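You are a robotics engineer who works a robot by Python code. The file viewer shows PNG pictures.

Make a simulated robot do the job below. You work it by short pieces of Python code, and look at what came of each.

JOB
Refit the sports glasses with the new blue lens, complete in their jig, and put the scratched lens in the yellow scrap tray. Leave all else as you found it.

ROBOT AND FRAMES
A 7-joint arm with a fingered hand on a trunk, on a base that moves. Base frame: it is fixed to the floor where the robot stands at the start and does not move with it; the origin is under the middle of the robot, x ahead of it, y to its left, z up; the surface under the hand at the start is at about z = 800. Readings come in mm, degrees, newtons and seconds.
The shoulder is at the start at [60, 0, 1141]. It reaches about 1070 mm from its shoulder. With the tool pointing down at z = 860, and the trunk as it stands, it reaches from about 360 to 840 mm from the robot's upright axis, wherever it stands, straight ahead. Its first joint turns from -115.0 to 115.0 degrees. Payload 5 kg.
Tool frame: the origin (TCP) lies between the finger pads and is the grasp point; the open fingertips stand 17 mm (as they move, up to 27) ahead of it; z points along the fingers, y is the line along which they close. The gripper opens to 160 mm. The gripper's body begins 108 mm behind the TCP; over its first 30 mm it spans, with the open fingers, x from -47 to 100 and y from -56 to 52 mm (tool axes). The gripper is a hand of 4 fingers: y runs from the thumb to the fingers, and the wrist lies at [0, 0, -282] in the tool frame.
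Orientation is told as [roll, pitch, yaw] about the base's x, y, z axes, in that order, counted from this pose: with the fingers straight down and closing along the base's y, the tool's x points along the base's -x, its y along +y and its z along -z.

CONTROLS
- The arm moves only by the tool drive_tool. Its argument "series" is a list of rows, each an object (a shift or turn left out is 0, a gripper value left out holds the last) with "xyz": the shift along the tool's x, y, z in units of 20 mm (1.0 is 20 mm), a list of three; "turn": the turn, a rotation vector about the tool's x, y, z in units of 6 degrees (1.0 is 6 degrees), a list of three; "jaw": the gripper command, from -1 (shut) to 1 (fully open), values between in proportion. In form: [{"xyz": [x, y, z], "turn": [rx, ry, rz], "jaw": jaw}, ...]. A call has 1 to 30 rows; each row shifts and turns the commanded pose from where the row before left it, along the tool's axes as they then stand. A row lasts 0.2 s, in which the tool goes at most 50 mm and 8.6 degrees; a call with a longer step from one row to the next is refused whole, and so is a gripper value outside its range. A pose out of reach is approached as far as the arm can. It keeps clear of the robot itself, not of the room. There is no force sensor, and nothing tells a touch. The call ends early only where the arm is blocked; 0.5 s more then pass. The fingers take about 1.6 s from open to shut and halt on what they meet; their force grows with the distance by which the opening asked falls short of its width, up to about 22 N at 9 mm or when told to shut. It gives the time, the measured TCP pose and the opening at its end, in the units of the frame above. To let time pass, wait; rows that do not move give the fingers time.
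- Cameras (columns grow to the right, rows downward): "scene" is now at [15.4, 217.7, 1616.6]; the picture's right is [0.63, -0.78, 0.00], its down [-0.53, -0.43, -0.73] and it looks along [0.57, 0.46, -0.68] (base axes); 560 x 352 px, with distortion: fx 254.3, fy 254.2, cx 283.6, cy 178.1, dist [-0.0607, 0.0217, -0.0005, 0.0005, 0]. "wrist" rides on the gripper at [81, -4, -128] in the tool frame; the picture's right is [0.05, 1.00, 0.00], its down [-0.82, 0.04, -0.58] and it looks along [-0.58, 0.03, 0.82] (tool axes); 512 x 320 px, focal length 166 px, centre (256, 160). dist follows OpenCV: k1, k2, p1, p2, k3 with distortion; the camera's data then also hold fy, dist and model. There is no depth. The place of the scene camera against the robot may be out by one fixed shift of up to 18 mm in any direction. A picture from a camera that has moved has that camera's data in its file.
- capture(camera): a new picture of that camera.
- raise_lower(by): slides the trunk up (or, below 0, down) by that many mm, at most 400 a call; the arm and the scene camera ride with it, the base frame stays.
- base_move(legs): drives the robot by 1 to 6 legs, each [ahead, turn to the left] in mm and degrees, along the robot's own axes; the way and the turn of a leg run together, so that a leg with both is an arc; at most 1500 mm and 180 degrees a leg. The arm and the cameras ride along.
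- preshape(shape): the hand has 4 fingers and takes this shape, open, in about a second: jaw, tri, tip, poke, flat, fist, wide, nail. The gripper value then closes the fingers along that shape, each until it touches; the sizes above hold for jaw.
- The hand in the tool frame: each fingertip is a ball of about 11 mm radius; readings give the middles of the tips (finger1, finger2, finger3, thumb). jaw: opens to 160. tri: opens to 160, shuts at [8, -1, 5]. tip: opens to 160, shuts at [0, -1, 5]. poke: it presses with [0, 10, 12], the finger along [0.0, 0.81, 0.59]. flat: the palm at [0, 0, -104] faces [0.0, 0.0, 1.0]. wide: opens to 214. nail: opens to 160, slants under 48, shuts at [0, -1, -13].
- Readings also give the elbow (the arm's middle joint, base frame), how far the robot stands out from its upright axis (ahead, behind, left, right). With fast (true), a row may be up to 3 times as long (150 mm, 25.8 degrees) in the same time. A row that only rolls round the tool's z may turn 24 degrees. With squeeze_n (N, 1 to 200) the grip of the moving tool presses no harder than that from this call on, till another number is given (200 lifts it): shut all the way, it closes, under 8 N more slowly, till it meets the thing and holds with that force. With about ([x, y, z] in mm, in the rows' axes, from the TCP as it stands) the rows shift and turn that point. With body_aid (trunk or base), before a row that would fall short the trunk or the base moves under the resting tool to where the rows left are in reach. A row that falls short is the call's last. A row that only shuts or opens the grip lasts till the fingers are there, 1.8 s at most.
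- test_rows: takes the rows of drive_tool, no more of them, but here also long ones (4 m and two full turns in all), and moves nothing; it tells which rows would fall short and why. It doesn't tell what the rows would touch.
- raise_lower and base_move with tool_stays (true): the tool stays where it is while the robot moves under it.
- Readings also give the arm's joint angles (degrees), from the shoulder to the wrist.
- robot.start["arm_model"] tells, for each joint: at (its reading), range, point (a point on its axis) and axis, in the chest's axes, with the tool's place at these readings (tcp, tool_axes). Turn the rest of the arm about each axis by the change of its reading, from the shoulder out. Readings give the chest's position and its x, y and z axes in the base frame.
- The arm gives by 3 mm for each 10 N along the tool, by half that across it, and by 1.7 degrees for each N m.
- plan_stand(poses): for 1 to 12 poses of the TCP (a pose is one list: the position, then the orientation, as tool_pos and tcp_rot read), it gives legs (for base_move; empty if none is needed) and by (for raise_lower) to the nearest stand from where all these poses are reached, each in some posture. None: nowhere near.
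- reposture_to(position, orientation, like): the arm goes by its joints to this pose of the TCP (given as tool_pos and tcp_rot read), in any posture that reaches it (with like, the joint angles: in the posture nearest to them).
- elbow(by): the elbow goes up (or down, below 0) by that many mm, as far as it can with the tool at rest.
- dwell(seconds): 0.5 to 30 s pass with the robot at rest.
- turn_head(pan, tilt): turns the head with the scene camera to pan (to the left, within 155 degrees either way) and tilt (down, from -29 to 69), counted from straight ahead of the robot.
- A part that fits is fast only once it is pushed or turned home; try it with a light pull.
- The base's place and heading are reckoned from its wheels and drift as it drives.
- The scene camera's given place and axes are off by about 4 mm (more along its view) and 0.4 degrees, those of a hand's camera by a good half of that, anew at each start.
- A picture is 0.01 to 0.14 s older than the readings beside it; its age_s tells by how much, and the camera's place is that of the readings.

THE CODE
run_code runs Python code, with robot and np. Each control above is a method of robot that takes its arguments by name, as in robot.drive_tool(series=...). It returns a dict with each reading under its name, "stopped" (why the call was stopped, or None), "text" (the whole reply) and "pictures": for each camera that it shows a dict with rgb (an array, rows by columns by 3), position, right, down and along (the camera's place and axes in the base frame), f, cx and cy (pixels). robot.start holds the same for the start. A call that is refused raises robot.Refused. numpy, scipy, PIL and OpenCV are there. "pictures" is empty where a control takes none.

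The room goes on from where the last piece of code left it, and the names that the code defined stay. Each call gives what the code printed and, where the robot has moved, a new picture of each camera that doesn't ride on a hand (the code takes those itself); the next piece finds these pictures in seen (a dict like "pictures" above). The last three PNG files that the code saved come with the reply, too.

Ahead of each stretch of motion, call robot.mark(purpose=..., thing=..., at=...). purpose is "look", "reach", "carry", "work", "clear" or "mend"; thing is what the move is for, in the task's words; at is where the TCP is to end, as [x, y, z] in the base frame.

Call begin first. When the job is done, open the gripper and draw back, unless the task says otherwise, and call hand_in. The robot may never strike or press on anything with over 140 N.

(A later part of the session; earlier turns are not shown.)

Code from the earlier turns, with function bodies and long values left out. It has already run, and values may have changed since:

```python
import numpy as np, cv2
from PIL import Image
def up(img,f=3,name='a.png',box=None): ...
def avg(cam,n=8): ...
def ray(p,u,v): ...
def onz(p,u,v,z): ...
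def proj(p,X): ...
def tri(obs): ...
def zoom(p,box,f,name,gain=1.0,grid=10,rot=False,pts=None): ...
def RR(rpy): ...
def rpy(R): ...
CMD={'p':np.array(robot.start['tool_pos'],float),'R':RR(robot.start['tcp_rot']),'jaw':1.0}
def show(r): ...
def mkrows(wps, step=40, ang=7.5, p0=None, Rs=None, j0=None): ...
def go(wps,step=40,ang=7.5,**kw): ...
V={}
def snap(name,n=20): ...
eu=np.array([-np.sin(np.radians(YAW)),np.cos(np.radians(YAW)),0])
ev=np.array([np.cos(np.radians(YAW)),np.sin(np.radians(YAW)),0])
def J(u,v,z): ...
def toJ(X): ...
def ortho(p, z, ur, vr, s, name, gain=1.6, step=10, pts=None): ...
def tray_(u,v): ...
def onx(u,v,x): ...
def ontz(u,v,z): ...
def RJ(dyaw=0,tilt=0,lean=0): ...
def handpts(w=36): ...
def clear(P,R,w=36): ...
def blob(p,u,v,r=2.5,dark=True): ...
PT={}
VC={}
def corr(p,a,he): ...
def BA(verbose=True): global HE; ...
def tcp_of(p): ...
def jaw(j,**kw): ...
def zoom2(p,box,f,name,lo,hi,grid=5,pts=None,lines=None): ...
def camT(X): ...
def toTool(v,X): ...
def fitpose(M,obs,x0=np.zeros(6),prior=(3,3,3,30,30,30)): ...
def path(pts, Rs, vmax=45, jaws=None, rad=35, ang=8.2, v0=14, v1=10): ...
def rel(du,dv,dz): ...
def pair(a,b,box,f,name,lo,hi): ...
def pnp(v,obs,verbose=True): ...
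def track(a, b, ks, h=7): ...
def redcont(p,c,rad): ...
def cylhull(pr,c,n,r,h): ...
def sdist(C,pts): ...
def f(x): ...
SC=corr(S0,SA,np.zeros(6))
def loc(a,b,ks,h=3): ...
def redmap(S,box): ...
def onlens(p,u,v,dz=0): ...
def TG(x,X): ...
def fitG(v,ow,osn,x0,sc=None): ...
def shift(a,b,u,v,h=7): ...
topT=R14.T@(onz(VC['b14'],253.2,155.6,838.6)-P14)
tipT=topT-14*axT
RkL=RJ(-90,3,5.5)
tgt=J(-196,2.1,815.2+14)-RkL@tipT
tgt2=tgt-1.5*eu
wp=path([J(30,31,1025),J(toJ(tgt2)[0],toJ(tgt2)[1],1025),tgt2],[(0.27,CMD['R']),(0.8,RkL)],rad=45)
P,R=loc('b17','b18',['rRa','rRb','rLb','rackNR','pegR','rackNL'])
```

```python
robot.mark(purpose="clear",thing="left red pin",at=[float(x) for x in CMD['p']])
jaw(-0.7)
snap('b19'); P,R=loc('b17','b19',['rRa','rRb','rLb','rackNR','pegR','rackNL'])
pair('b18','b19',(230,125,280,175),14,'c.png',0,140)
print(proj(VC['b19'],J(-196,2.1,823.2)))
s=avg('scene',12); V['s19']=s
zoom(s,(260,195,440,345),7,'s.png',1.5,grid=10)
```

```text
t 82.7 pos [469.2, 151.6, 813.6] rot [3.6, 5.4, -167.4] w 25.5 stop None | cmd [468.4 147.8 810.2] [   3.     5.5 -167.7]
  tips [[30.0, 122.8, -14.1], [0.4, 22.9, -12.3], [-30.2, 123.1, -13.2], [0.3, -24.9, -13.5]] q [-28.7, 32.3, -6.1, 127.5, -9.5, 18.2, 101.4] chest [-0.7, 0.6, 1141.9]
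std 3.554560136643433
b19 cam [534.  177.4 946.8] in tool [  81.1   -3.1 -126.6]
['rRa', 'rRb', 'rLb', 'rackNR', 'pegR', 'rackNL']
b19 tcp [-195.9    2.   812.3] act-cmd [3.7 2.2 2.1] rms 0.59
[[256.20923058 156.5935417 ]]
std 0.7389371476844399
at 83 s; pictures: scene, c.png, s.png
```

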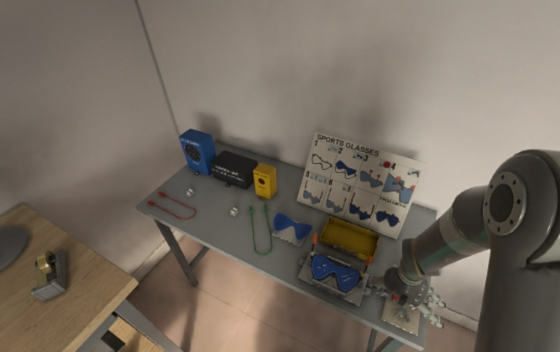

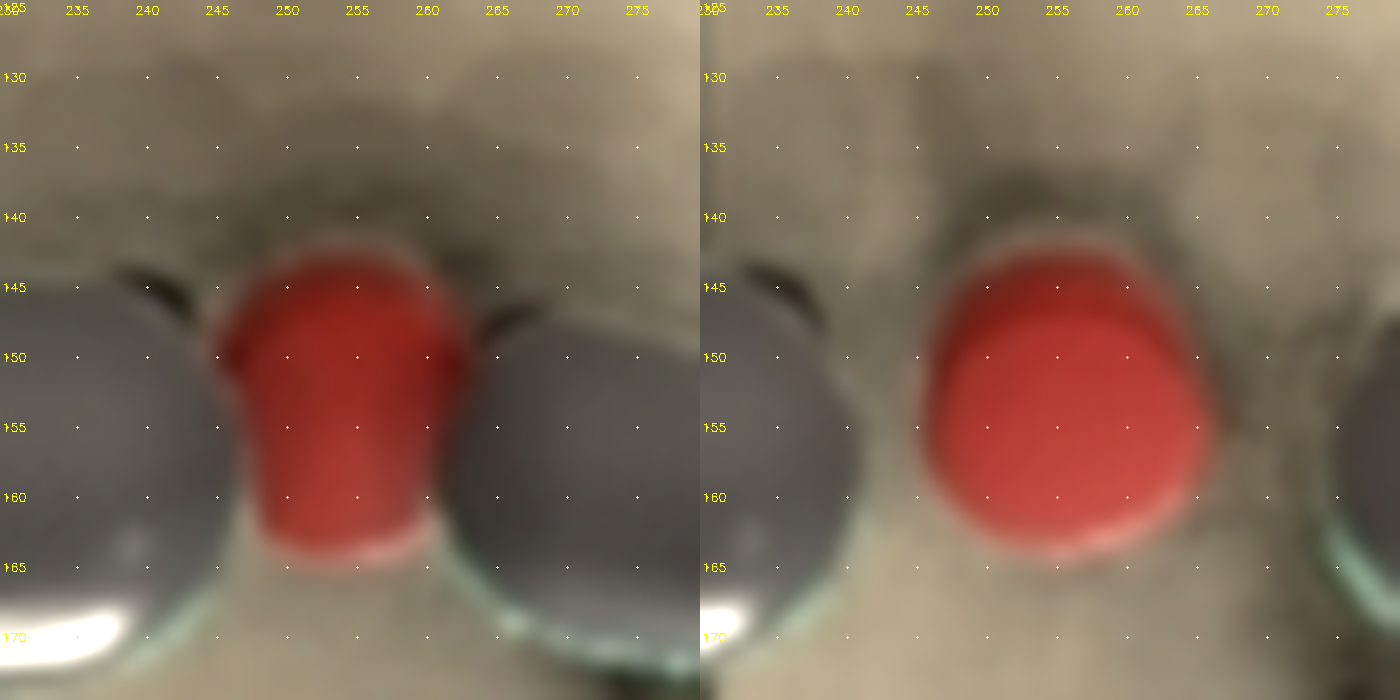

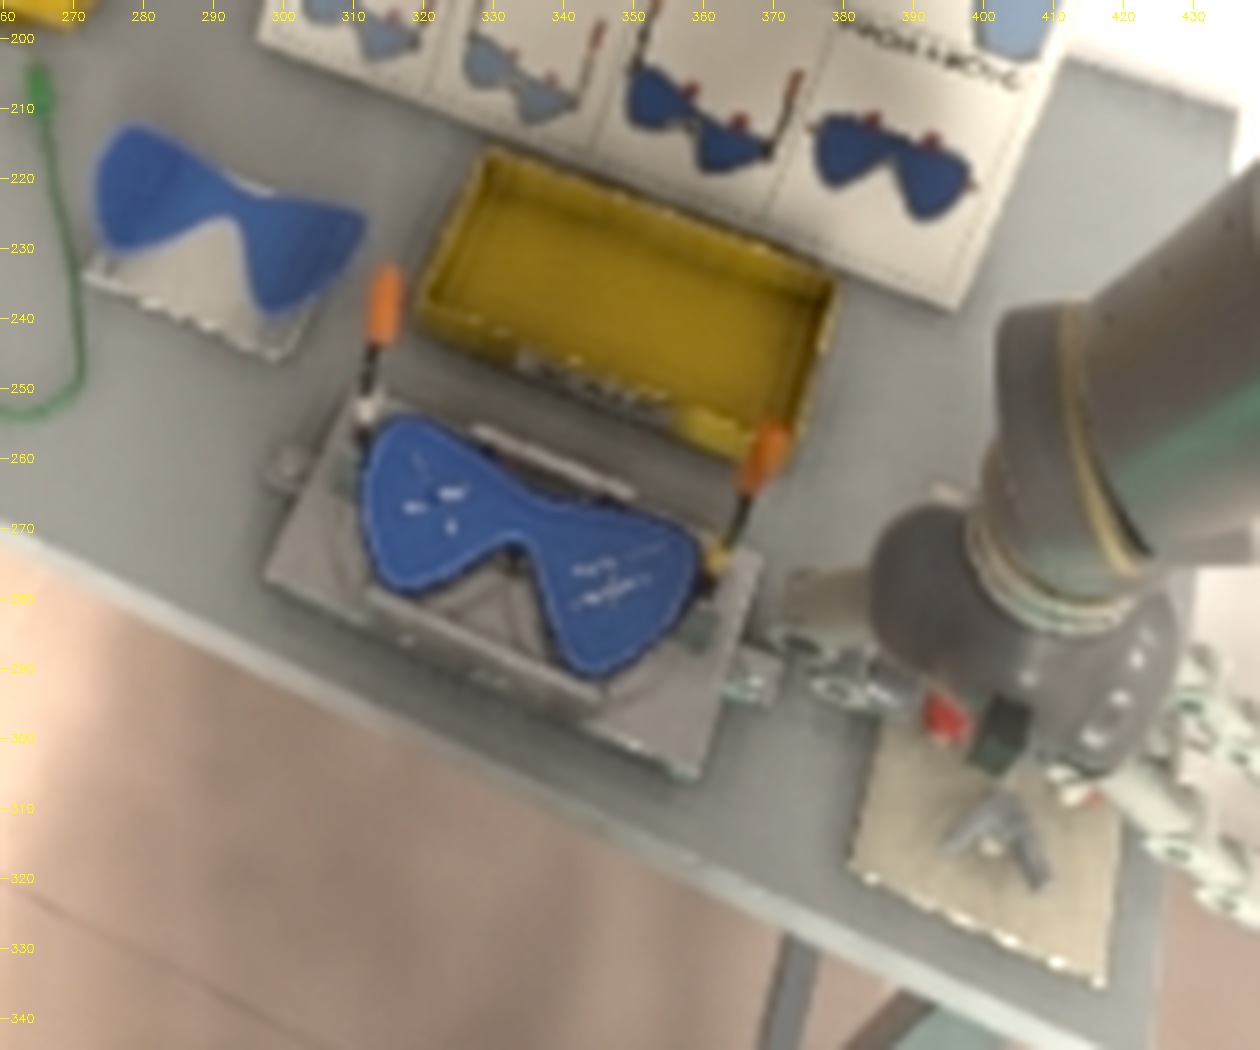

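```python
ims=[]
for k in ['a1','a5','b1','b16','n6','b12']:
    p=VC.get(k,V[k])
    ims.append(ortho(p,lambda U,Vv:826.3+U*U/300,(-40,40),(-35,50),6,None,gain=2.0))
Image.fromarray(np.vstack([np.hstack(ims[:3]),np.hstack(ims[3:])])).save('c.png')
zoom(V['s19'],(295,130,425,240),10,'s.png',1.2,grid=10)
zoom2(V['b16'],(0,90,130,210),10,'w.png',0,110,grid=10)
```

```text
at 83 s; pictures: c.png, s.png, w.png
```

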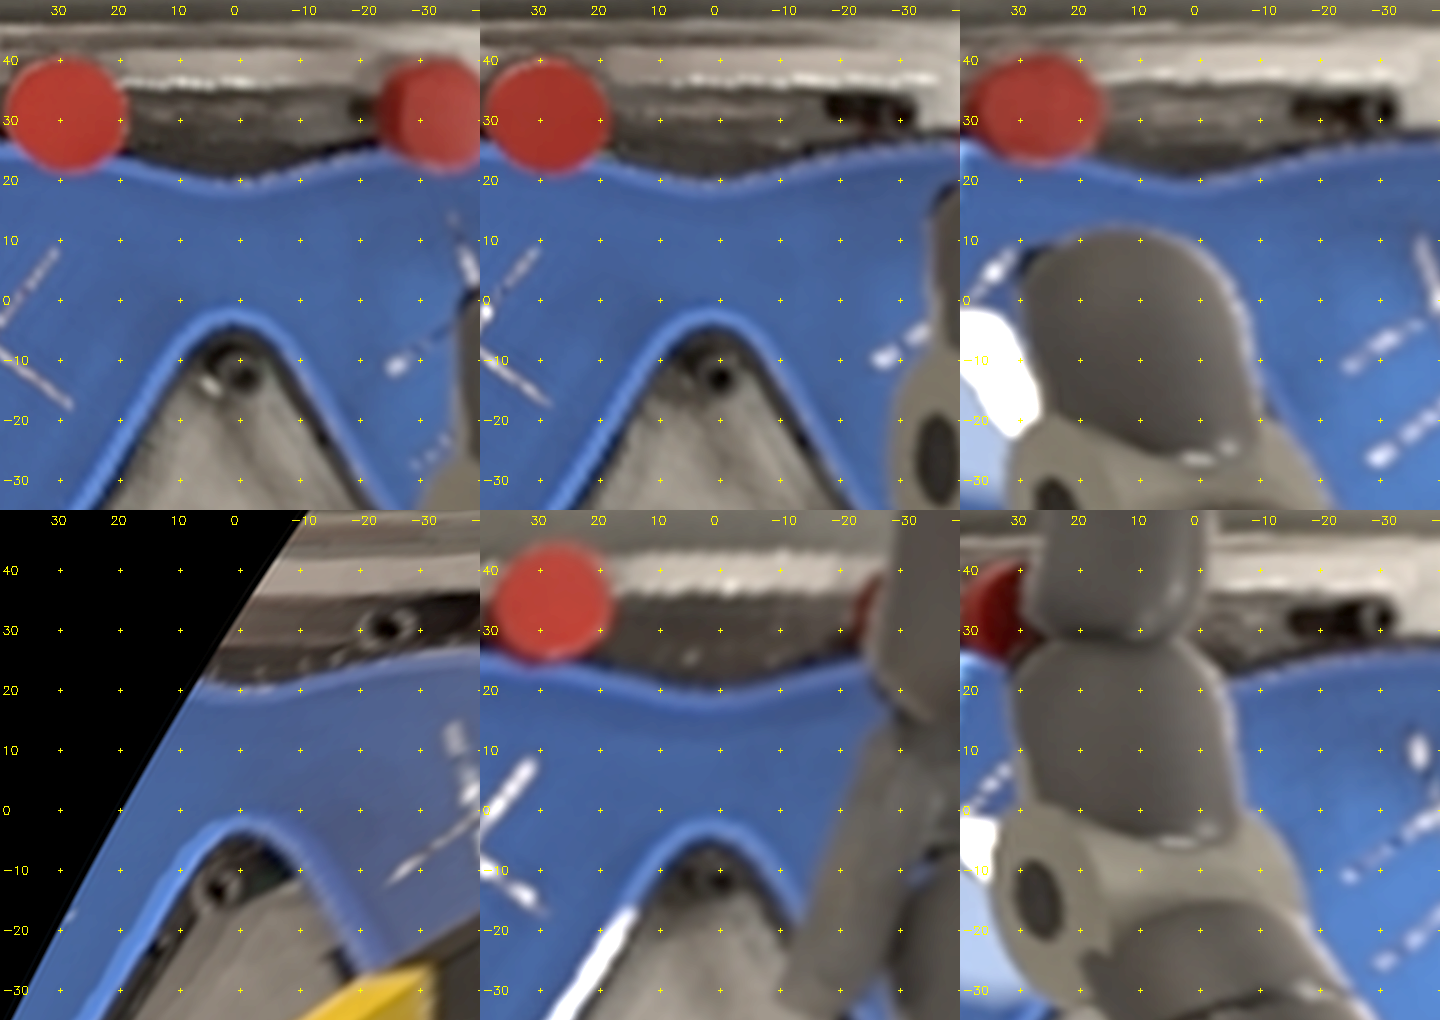

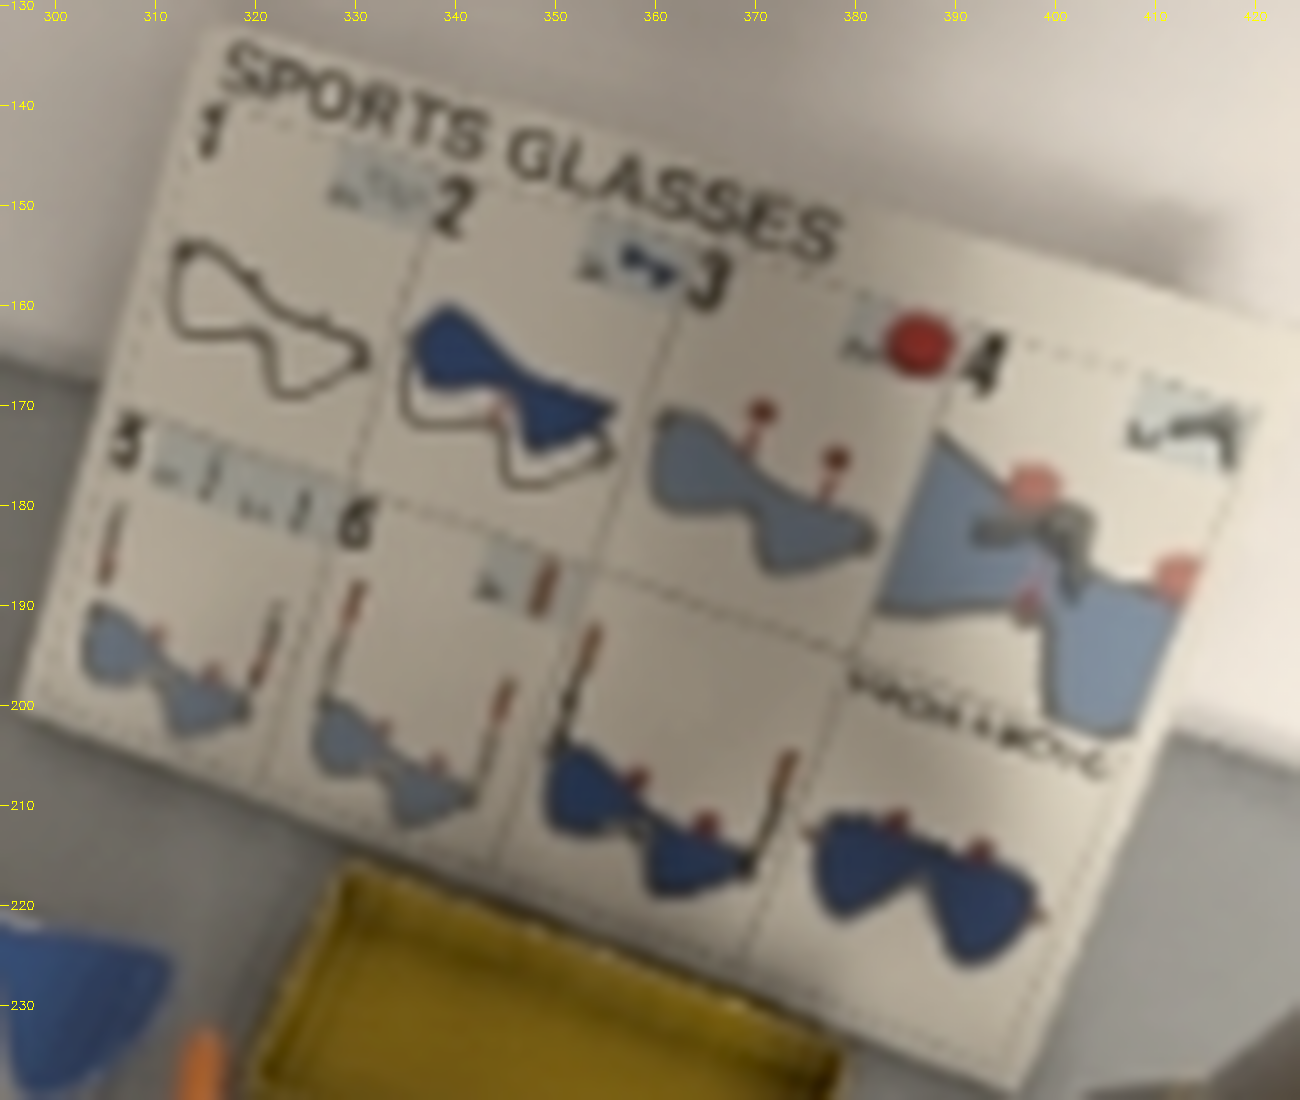

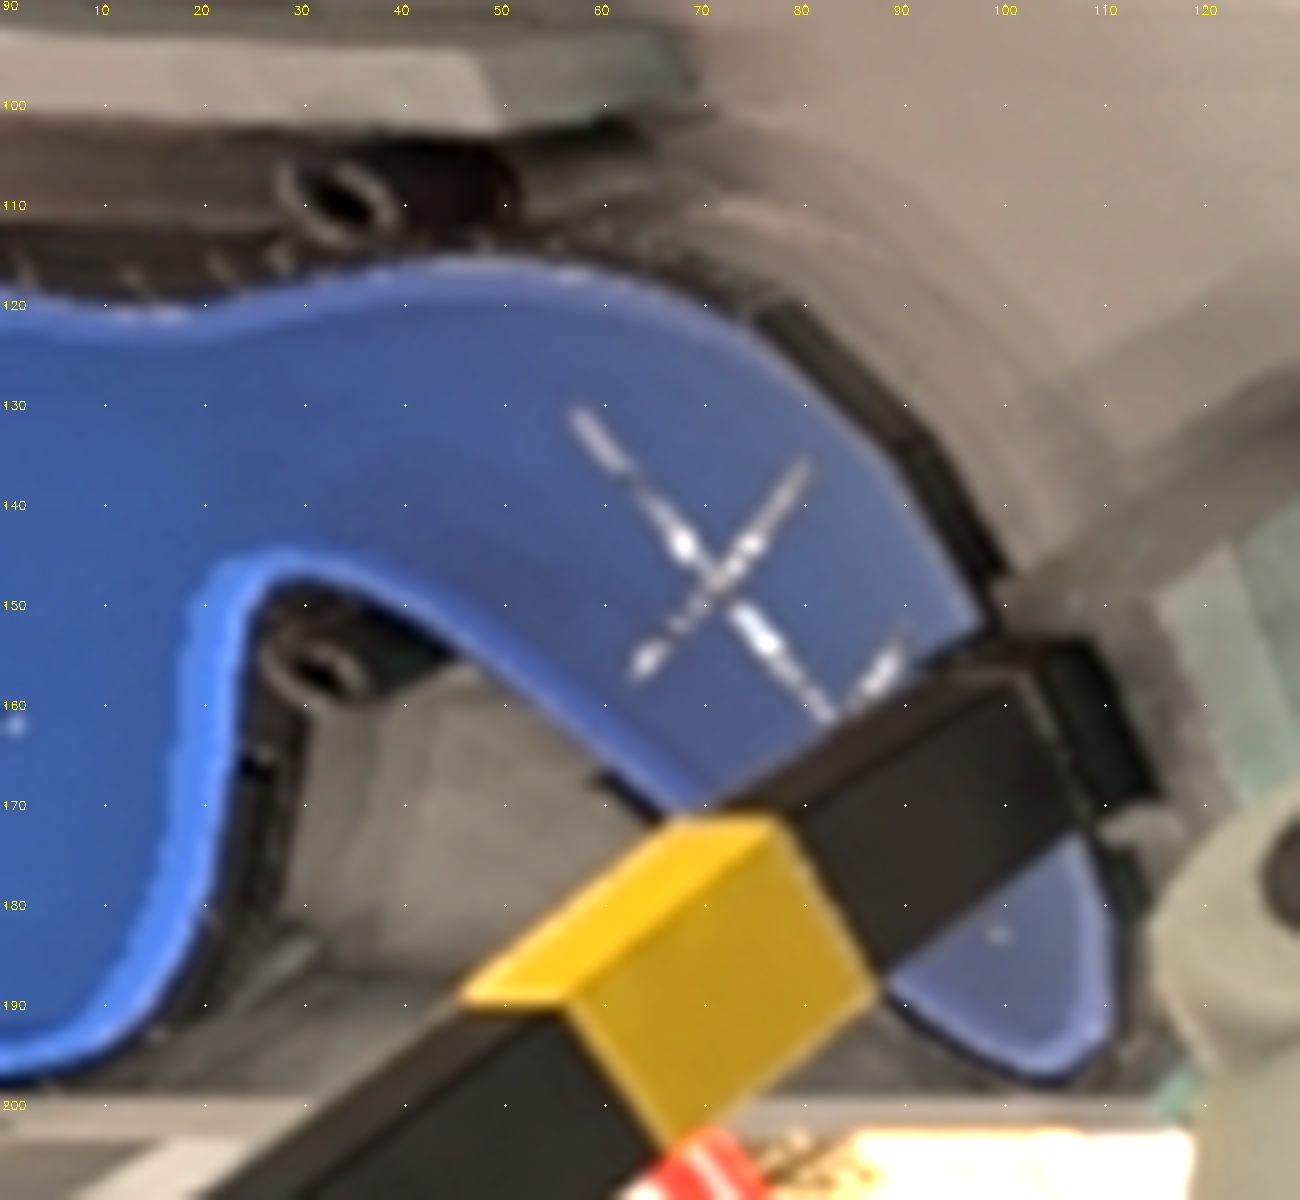

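```python
a=zoom2(V['a14'],(205,135,305,180),14,None,0,200,grid=5)
b=zoom2(V['a6'],(205,135,305,180),14,None,20,255,grid=5)
Image.fromarray(np.vstack([a,b])).save('c.png')
zl=lambda U,Vv:825.8+(U-0.8)**2/300
a=ortho(VC['w2'] if 'w2' in VC else V['w2'],zl,(-100,100),(-75,55),7,'w.png',gain=2.0)
for k in V:
    if k in VC: print(k,toJ(VC[k]['position']).round(0),end='; ')
ims=[ortho(VC[k],zl,(-100,100),(-75,55),3.8,None,gain=2.0) for k in ['a1','n1','n6','b1']]
Image.fromarray(np.vstack([np.hstack(ims[:2]),np.hstack(ims[2:])])).save('s.png')
```

```text
w0 [-209.  -31. 1121.]; w2 [  -9.  -54. 1162.]; n1 [  74.  -32. 1035.]; n2 [ 82. -25. 976.]; n3 [ 81. -27. 956.]; n5 [ 80. -26. 979.]; n6 [  80.  -26. 1013.]; n7 [-143.  -79.  969.]; n8 [-142.  -80.  947.]; n9 [-140.  -81.  939.]; n10 [-141.  -81.  935.]; n11 [-140.  -81.  934.]; n12 [-140.  -81.  984.]; a1 [ 57.  40. 976.]; a2 [ 60.  45. 951.]; a3 [ 63.  44. 952.]; a5 [ 63.  43. 981.]; a6 [-248.   92.  974.]; a7 [-251.   93.  950.]; a8 [-251.   92.  950.]; a9 [-250.   90.  946.]; a10 [-250.   90.  944.]; a11 [-250.   93.  944.]; a12 [-250.   92.  941.]; a13 [-250.   92.  940.]; a14 [-250.   92.  938.]; b1 [ 97.  28. 986.]; b2 [ 94.  26. 968.]; b3 [ 96.  28. 967.]; b4 [  96.   29. 1002.]; b5 [ 97.  29. 981.]; b6 [ 96.  31. 978.]; b7 [ 96.  29. 974.]; b8 [ 93.  31. 980.]; b9 [ 98.  30. 974.]; b10 [ 95.  29. 969.]; b11 [ 95.  29. 969.]; b12 [ 96.  27. 976.]; b13 [ 95.  31. 965.]; b14 [ 95.  31. 965.]; b15 [ 95.  30. 972.]; b16 [-188.   70.  969.]; b17 [-185.   70.  955.]; b18 [-186.   70.  946.]; b19 [-184.   70.  948.];
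at 83 s; pictures: c.png, w.png, s.png
```

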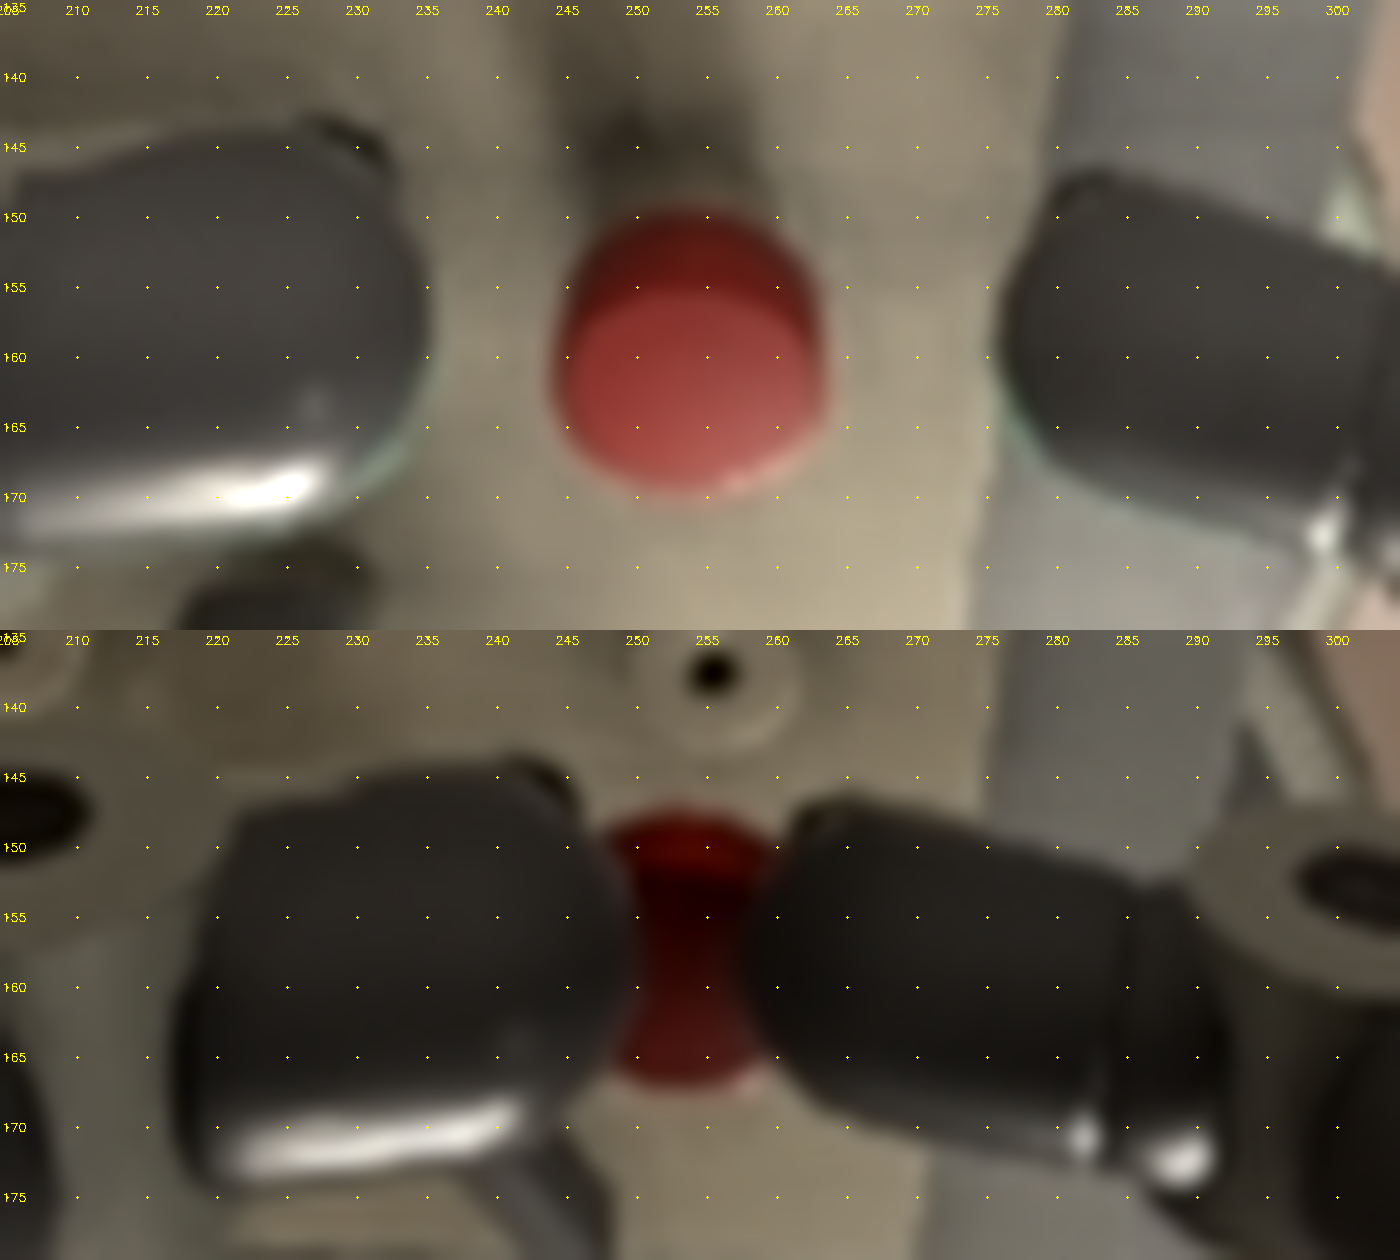

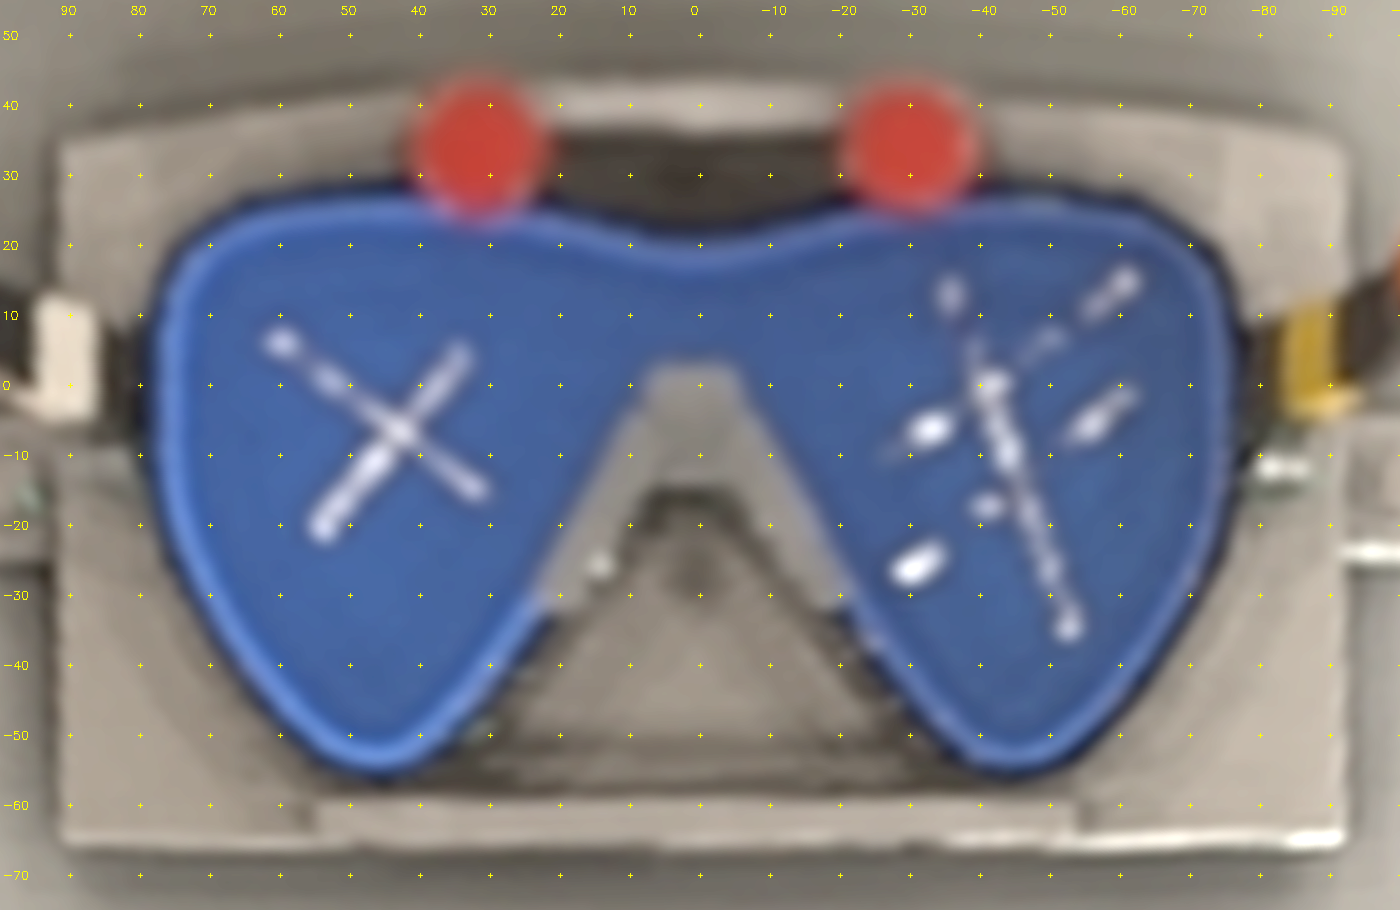

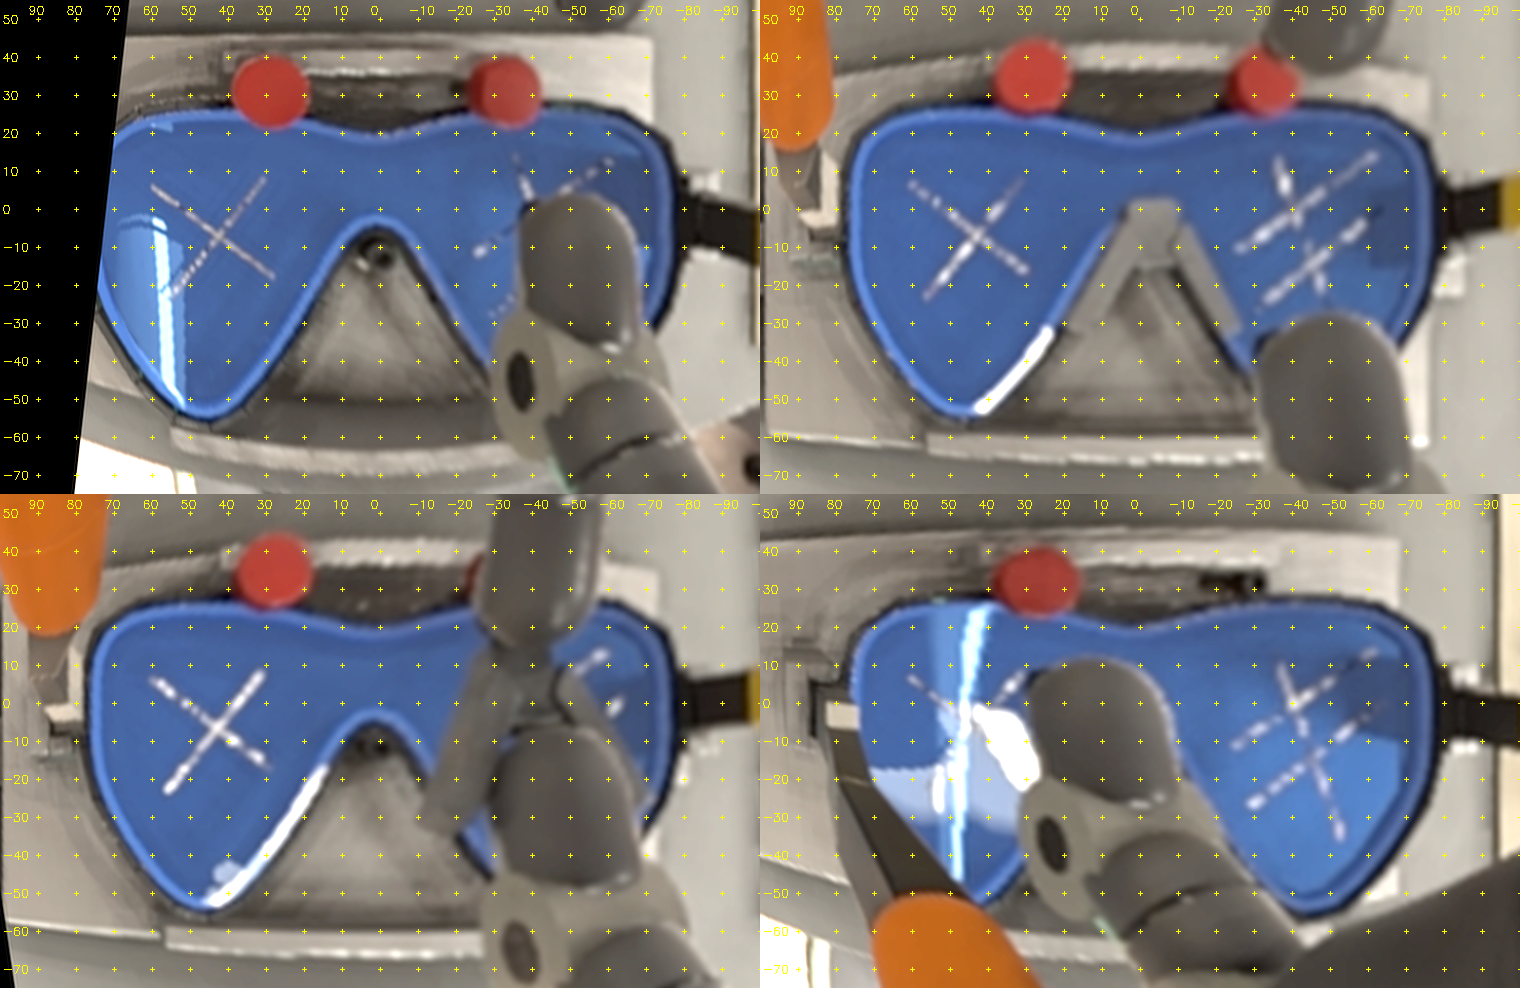

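```python
S=dict(V['s19']); 
print(type(SC), SC.keys() if isinstance(SC,dict) else '')
print(np.array(SC['position']).round(1), S['position'])
bl=onz(SC,297,200,797); br=onz(SC,396.5,238.5,797); print('card bottom',toJ(bl).round(0),toJ(br).round(0))
# top-left corner lies over the same u as the bottom-left
o,d=ray(SC,316,133); oj=toJ(o); dj=np.array([d@eu,d@ev,d[2]]); t=(toJ(bl)[0]-oj[0])/dj[0]; print('card top',(oj+t*dj).round(0))
for a in (10,12,15,18,20):
    for tl in (-2,-4):
        R=RJ(180+a,tl,0); c=clear(J(2.6,2.8,823),R,39)
        print(a,tl,{k:c[k] for k in('cam','rod','body','f1','f3')})
zoom2(V['b12'],(420,30,512,300),4,'c.png',0,160,grid=10)
```

```text
<class 'dict'> dict_keys(['position', 'right', 'down', 'along', 'f', 'cx', 'cy', 'fy', 'dist', 'model', 'age_s', 'rgb', 'tR'])
[  12.2  223.7 1614.7] [  14.7  218.1 1617.1]
card bottom [253. 251. 797.] [-167.  244.  797.]
card top [ 253.  415. 1042.]
10 -2 {'cam': (-0.8, 940.7), 'rod': (5.6, 957.1), 'body': (24.3, 929.1), 'f1': (38.6, 819.7), 'f3': (51.5, 819.7)}
10 -4 {'cam': (-6.0, 940.3), 'rod': (0.7, 956.9), 'body': (24.3, 927.1), 'f1': (40.3, 815.4), 'f3': (54.4, 815.4)}
12 -2 {'cam': (2.1, 940.7), 'rod': (8.4, 957.1), 'body': (24.0, 929.1), 'f1': (36.9, 819.7), 'f3': (53.2, 819.7)}
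12 -4 {'cam': (-3.0, 940.3), 'rod': (3.5, 956.9), 'body': (24.1, 927.1), 'f1': (38.4, 815.4), 'f3': (56.2, 815.4)}
15 -2 {'cam': (6.5, 940.7), 'rod': (12.6, 957.1), 'body': (23.4, 929.1), 'f1': (34.3, 819.7), 'f3': (55.9, 819.7)}
15 -4 {'cam': (1.4, 940.3), 'rod': (7.8, 956.9), 'body': (23.8, 927.1), 'f1': (35.6, 815.4), 'f3': (59.0, 815.4)}
18 -2 {'cam': (10.5, 940.7), 'rod': (16.9, 957.1), 'body': (22.9, 929.1), 'f1': (31.8, 819.7), 'f3': (58.4, 819.7)}
18 -4 {'cam': (5.3, 940.3), 'rod': (11.9, 956.9), 'body': (22.9, 927.1), 'f1': (32.8, 815.4), 'f3': (61.6, 815.4)}
20 -2 {'cam': (13.2, 940.7), 'rod': (19.5, 957.1), 'body': (22.4, 929.1), 'f1': (30.1, 819.7), 'f3': (60.2, 819.7)}
20 -4 {'cam': (8.0, 940.3), 'rod': (14.5, 956.9), 'body': (22.1, 927.1), 'f1': (31.0, 815.4), 'f3': (63.4, 815.4)}
at 83 s; pictures: c.png
```

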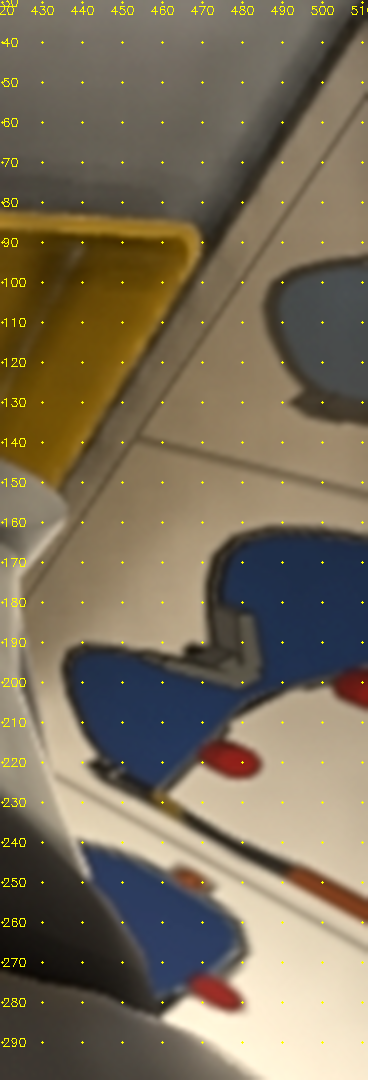

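```python
Rl=RJ(197,-3,0)
c0=toJ(CMD['p'])
tg=J(2.8,2.8,846)
wp=path([J(c0[0]+1,c0[1],1030),J(2.8,2.8,1030),tg],[(0.2,CMD['R']),(0.68,Rl)],rad=45,jaws=[(0.15,CMD['jaw']),(0.5,-0.5),(1,-0.5)])
print(len(wp),[min(v[0] for v in clear(w[0],w[1],39).values()) for w in wp])
rows,_,_,_=mkrows(wp,40,8.5); t=robot.test_rows(series=rows)['text']; print(t[:300])
if t.startswith('every'):
    robot.mark(purpose="reach",thing="scratched lens",at=[float(x) for x in J(2.8,2.8,823)])
    go(wp,ang=8.5)
    snap('c1')
    Image.fromarray(cv2.resize(V['c1']['rgb'],None,fx=2.8,fy=2.8,interpolation=cv2.INTER_LANCZOS4)).save('w.png')
```

```text
19 [21.3, 21.2, 21.0, 21.1, 34.4, 50.6, 62.0, 61.2, 51.3, 48.3, 45.2, 49.4, 62.6, 60.1, 52.5, 29.4, 8.7, 7.4, 7.4]
every row is in reach
fingertips at the last pose, as now bent (base frame): [[334.0, 260.0, 855.0], [406.0, 334.0, 856.0], [306.0, 313.0, 855.0], [451.0, 359.0, 862.0]]
t 87.5 pos [429.0, 346.6, 846.1] rot [-3.0, 0.2, 119.1] w 38.0 stop None | cmd [429.3 346.4 846. ] [ -3.   0. 119.]
  tips [[30.0, 125.2, -15.4], [0.5, 29.3, -11.0], [-29.9, 124.6, -15.5], [0.1, -32.1, -13.9]] q [-68.3, 37.9, -29.8, 113.7, 21.9, 38.8, 158.4] chest [0.4, -0.1, 1140.8]
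std 2.664475556093113
c1 cam [468.5 273.5 975.3] in tool [  83.5   -5.7 -128.8]
at 87 s; pictures: scene, w.png
```

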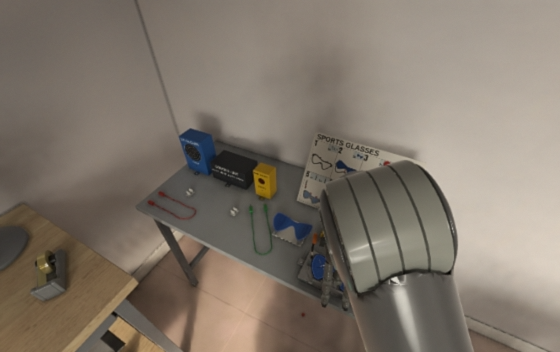

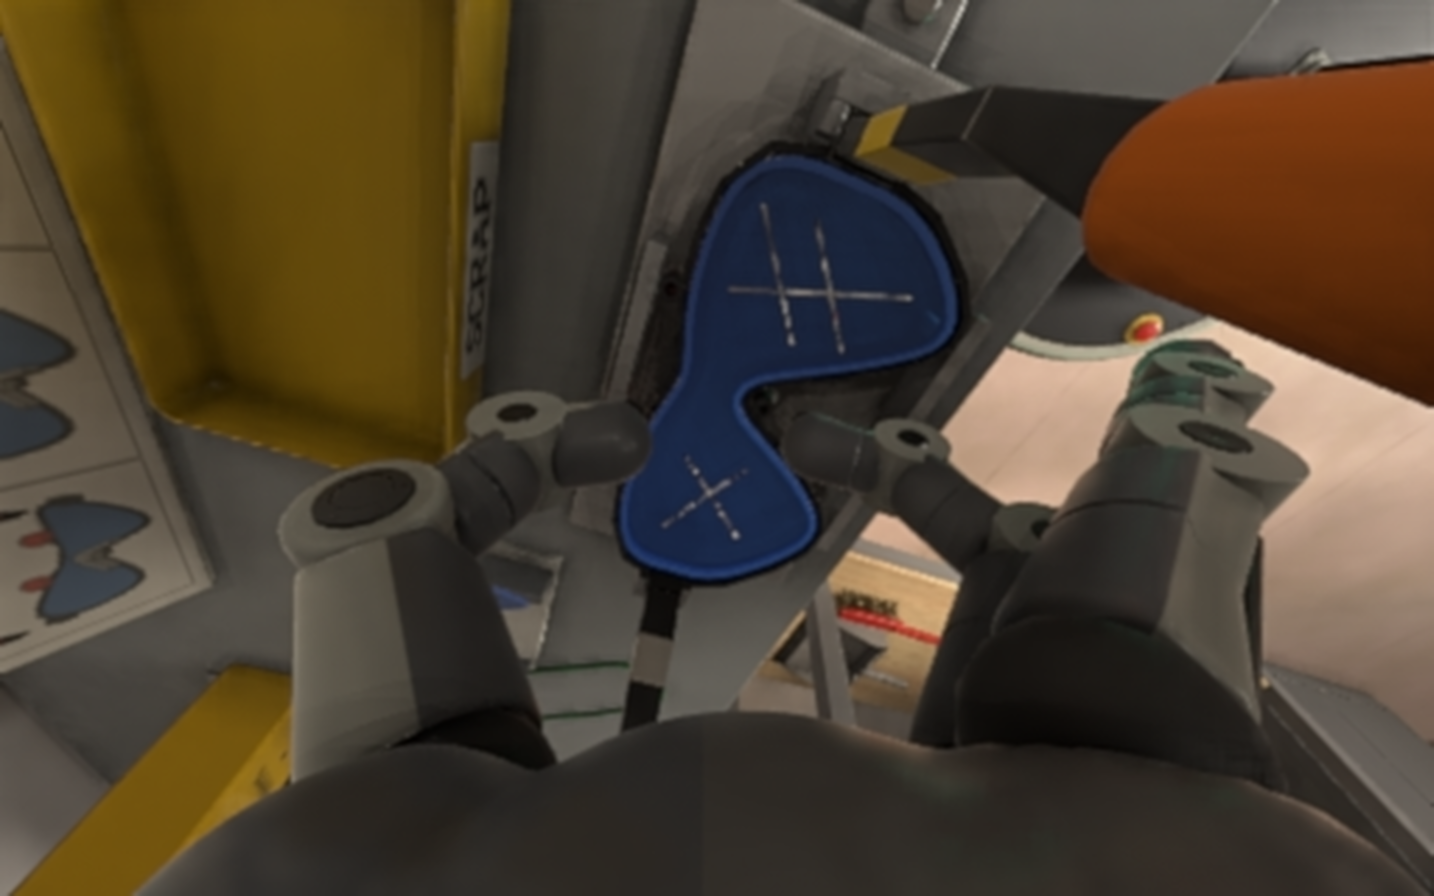

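```python
p=corr(V['c1'],np.zeros(6),HE)
ks=['jigNR','jigFL','hR','boss','crossL','x1','x2','wallNL','wallR','jigNL']
U=proj(p,[PT[k] for k in ks]); print(dict(zip(ks,U.round(1).tolist())))
zoom2(V['c1'],(195,15,385,115),8,'c.png',0,120,grid=10,pts=U)
zoom2(V['c1'],(195,110,385,220),8,'w.png',0,120,grid=10,pts=U)
ortho(p,zl,(-100,100),(-75,55),7,'s.png',gain=2.2);
```

```text
{'jigNR': [385.2, 53.2], 'jigFL': [203.1, 185.9], 'hR': [239.7, 102.3], 'boss': [272.1, 145.5], 'crossL': [253.2, 175.4], 'x1': [296.7, 104.8], 'x2': [278.6, 104.6], 'wallNL': [289.9, 196.5], 'wallR': [235.6, 92.7], 'jigNL': [277.8, 205.7]}
at 87 s; pictures: c.png, w.png, s.png
```

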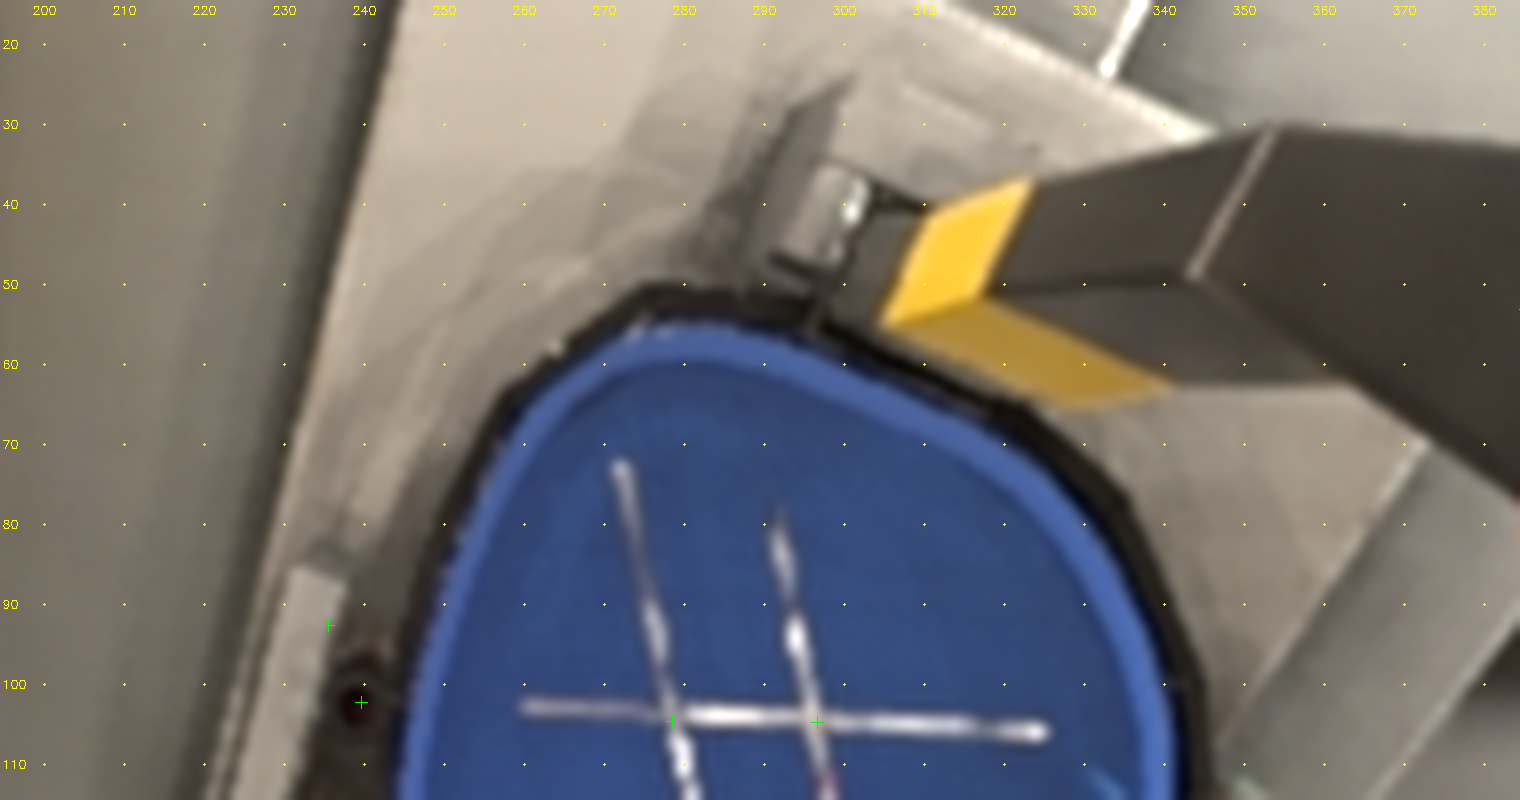

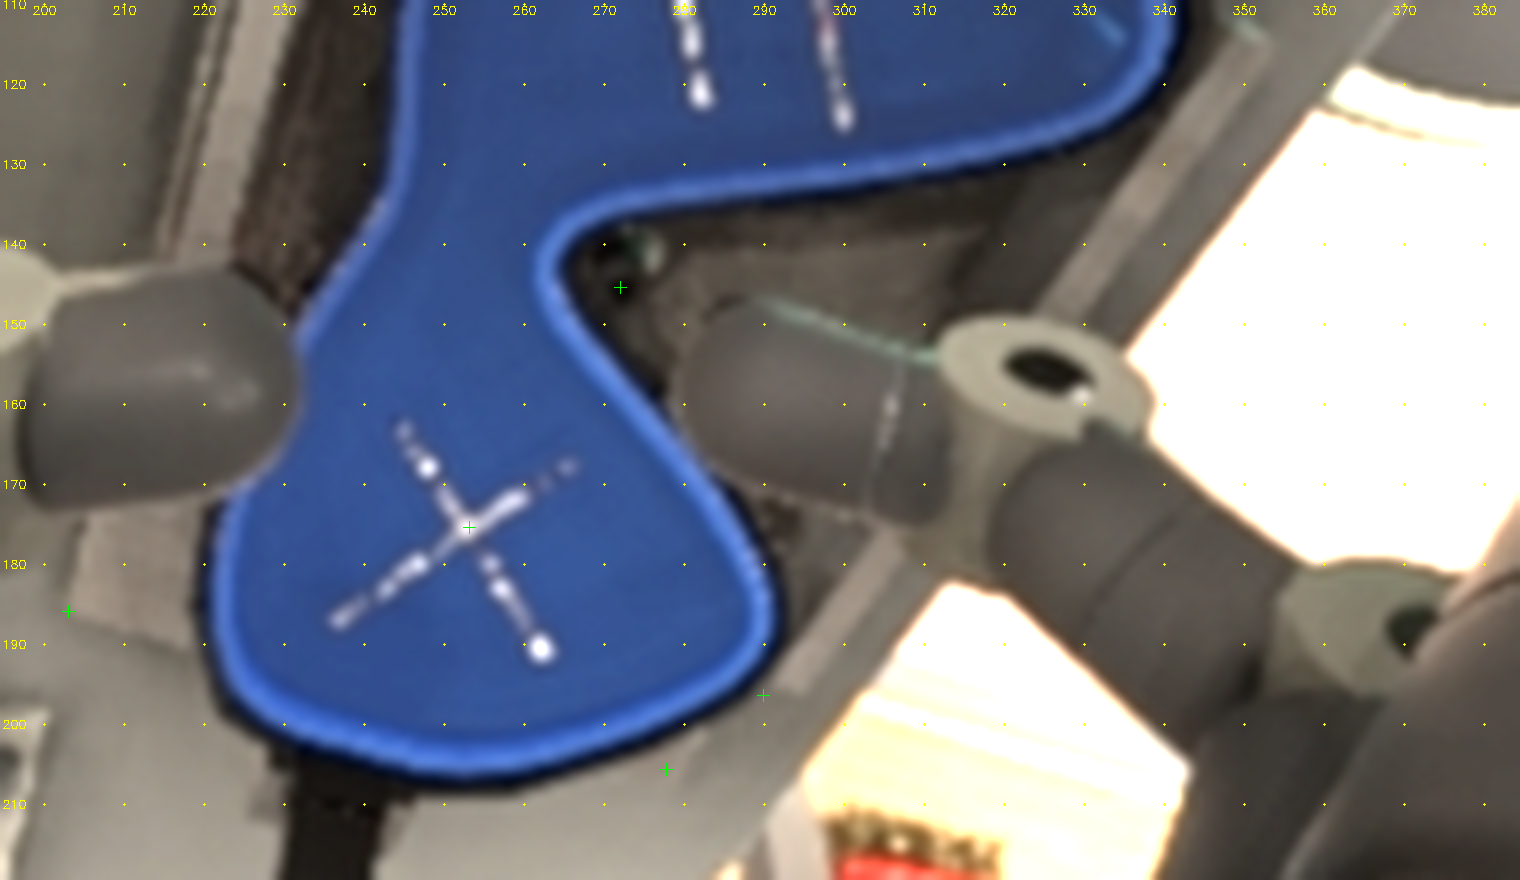

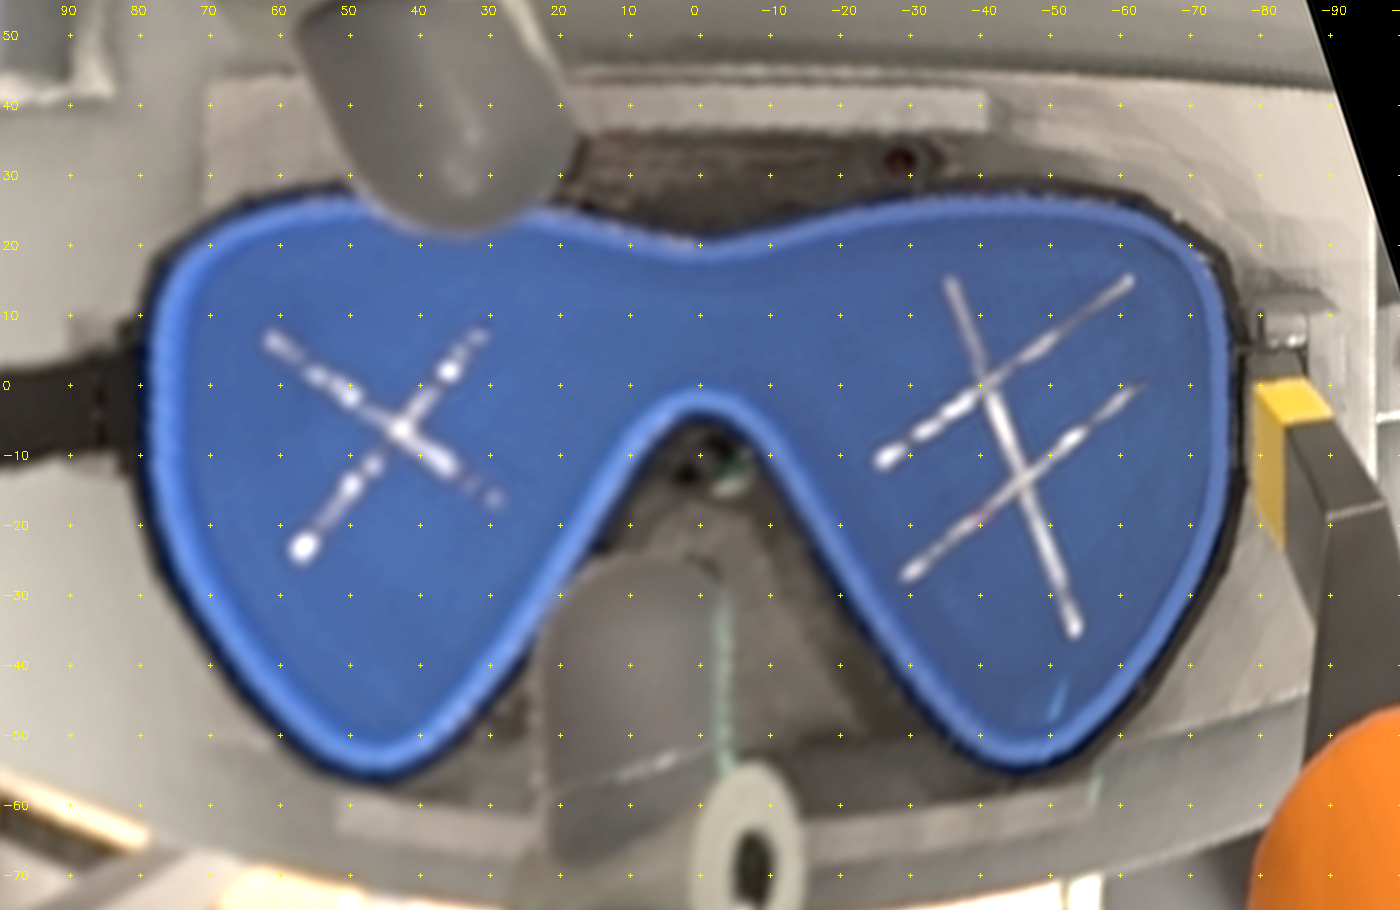

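```python
snap('c1',60)
o={'hR':blob(V['c1'],239.3,102.7),'crossL':(253.0,175.3),'x1':(296.5,104.4),'x2':(278.6,103.7),'jigFL':(203.3,186.3)}
P,R=pnp('c1',o)
def ortho2(p,z,ur,vr,s,lo,hi,step=10,pts=None):
    q=dict(p); q['rgb']=np.clip((p['rgb'].astype(float)-lo)/(hi-lo)*255,0,255).astype(np.uint8)
    return ortho(q,z,ur,vr,s,None,gain=1.0,step=step,pts=pts)
zf=lambda U,Vv:823.5+(U-0.8)**2/300
ims=[ortho2(VC[k],zf,(-42,32),(-25,48),10,5,hi) for k,hi in [('c1',50),('a5',70),('b16',50),('b13',70)]]
Image.fromarray(np.vstack([np.hstack(ims[:2]),np.hstack(ims[2:])])).save('c.png')
```

```text
std 3.438563764931233
c1 cam [468.5 273.5 975.3] in tool [  83.5   -5.7 -128.8]
c1 tcp [  2.3   4.5 846. ] act-cmd [-0.5  1.7  0. ] rms 0.3
at 87 s; pictures: c.png
```

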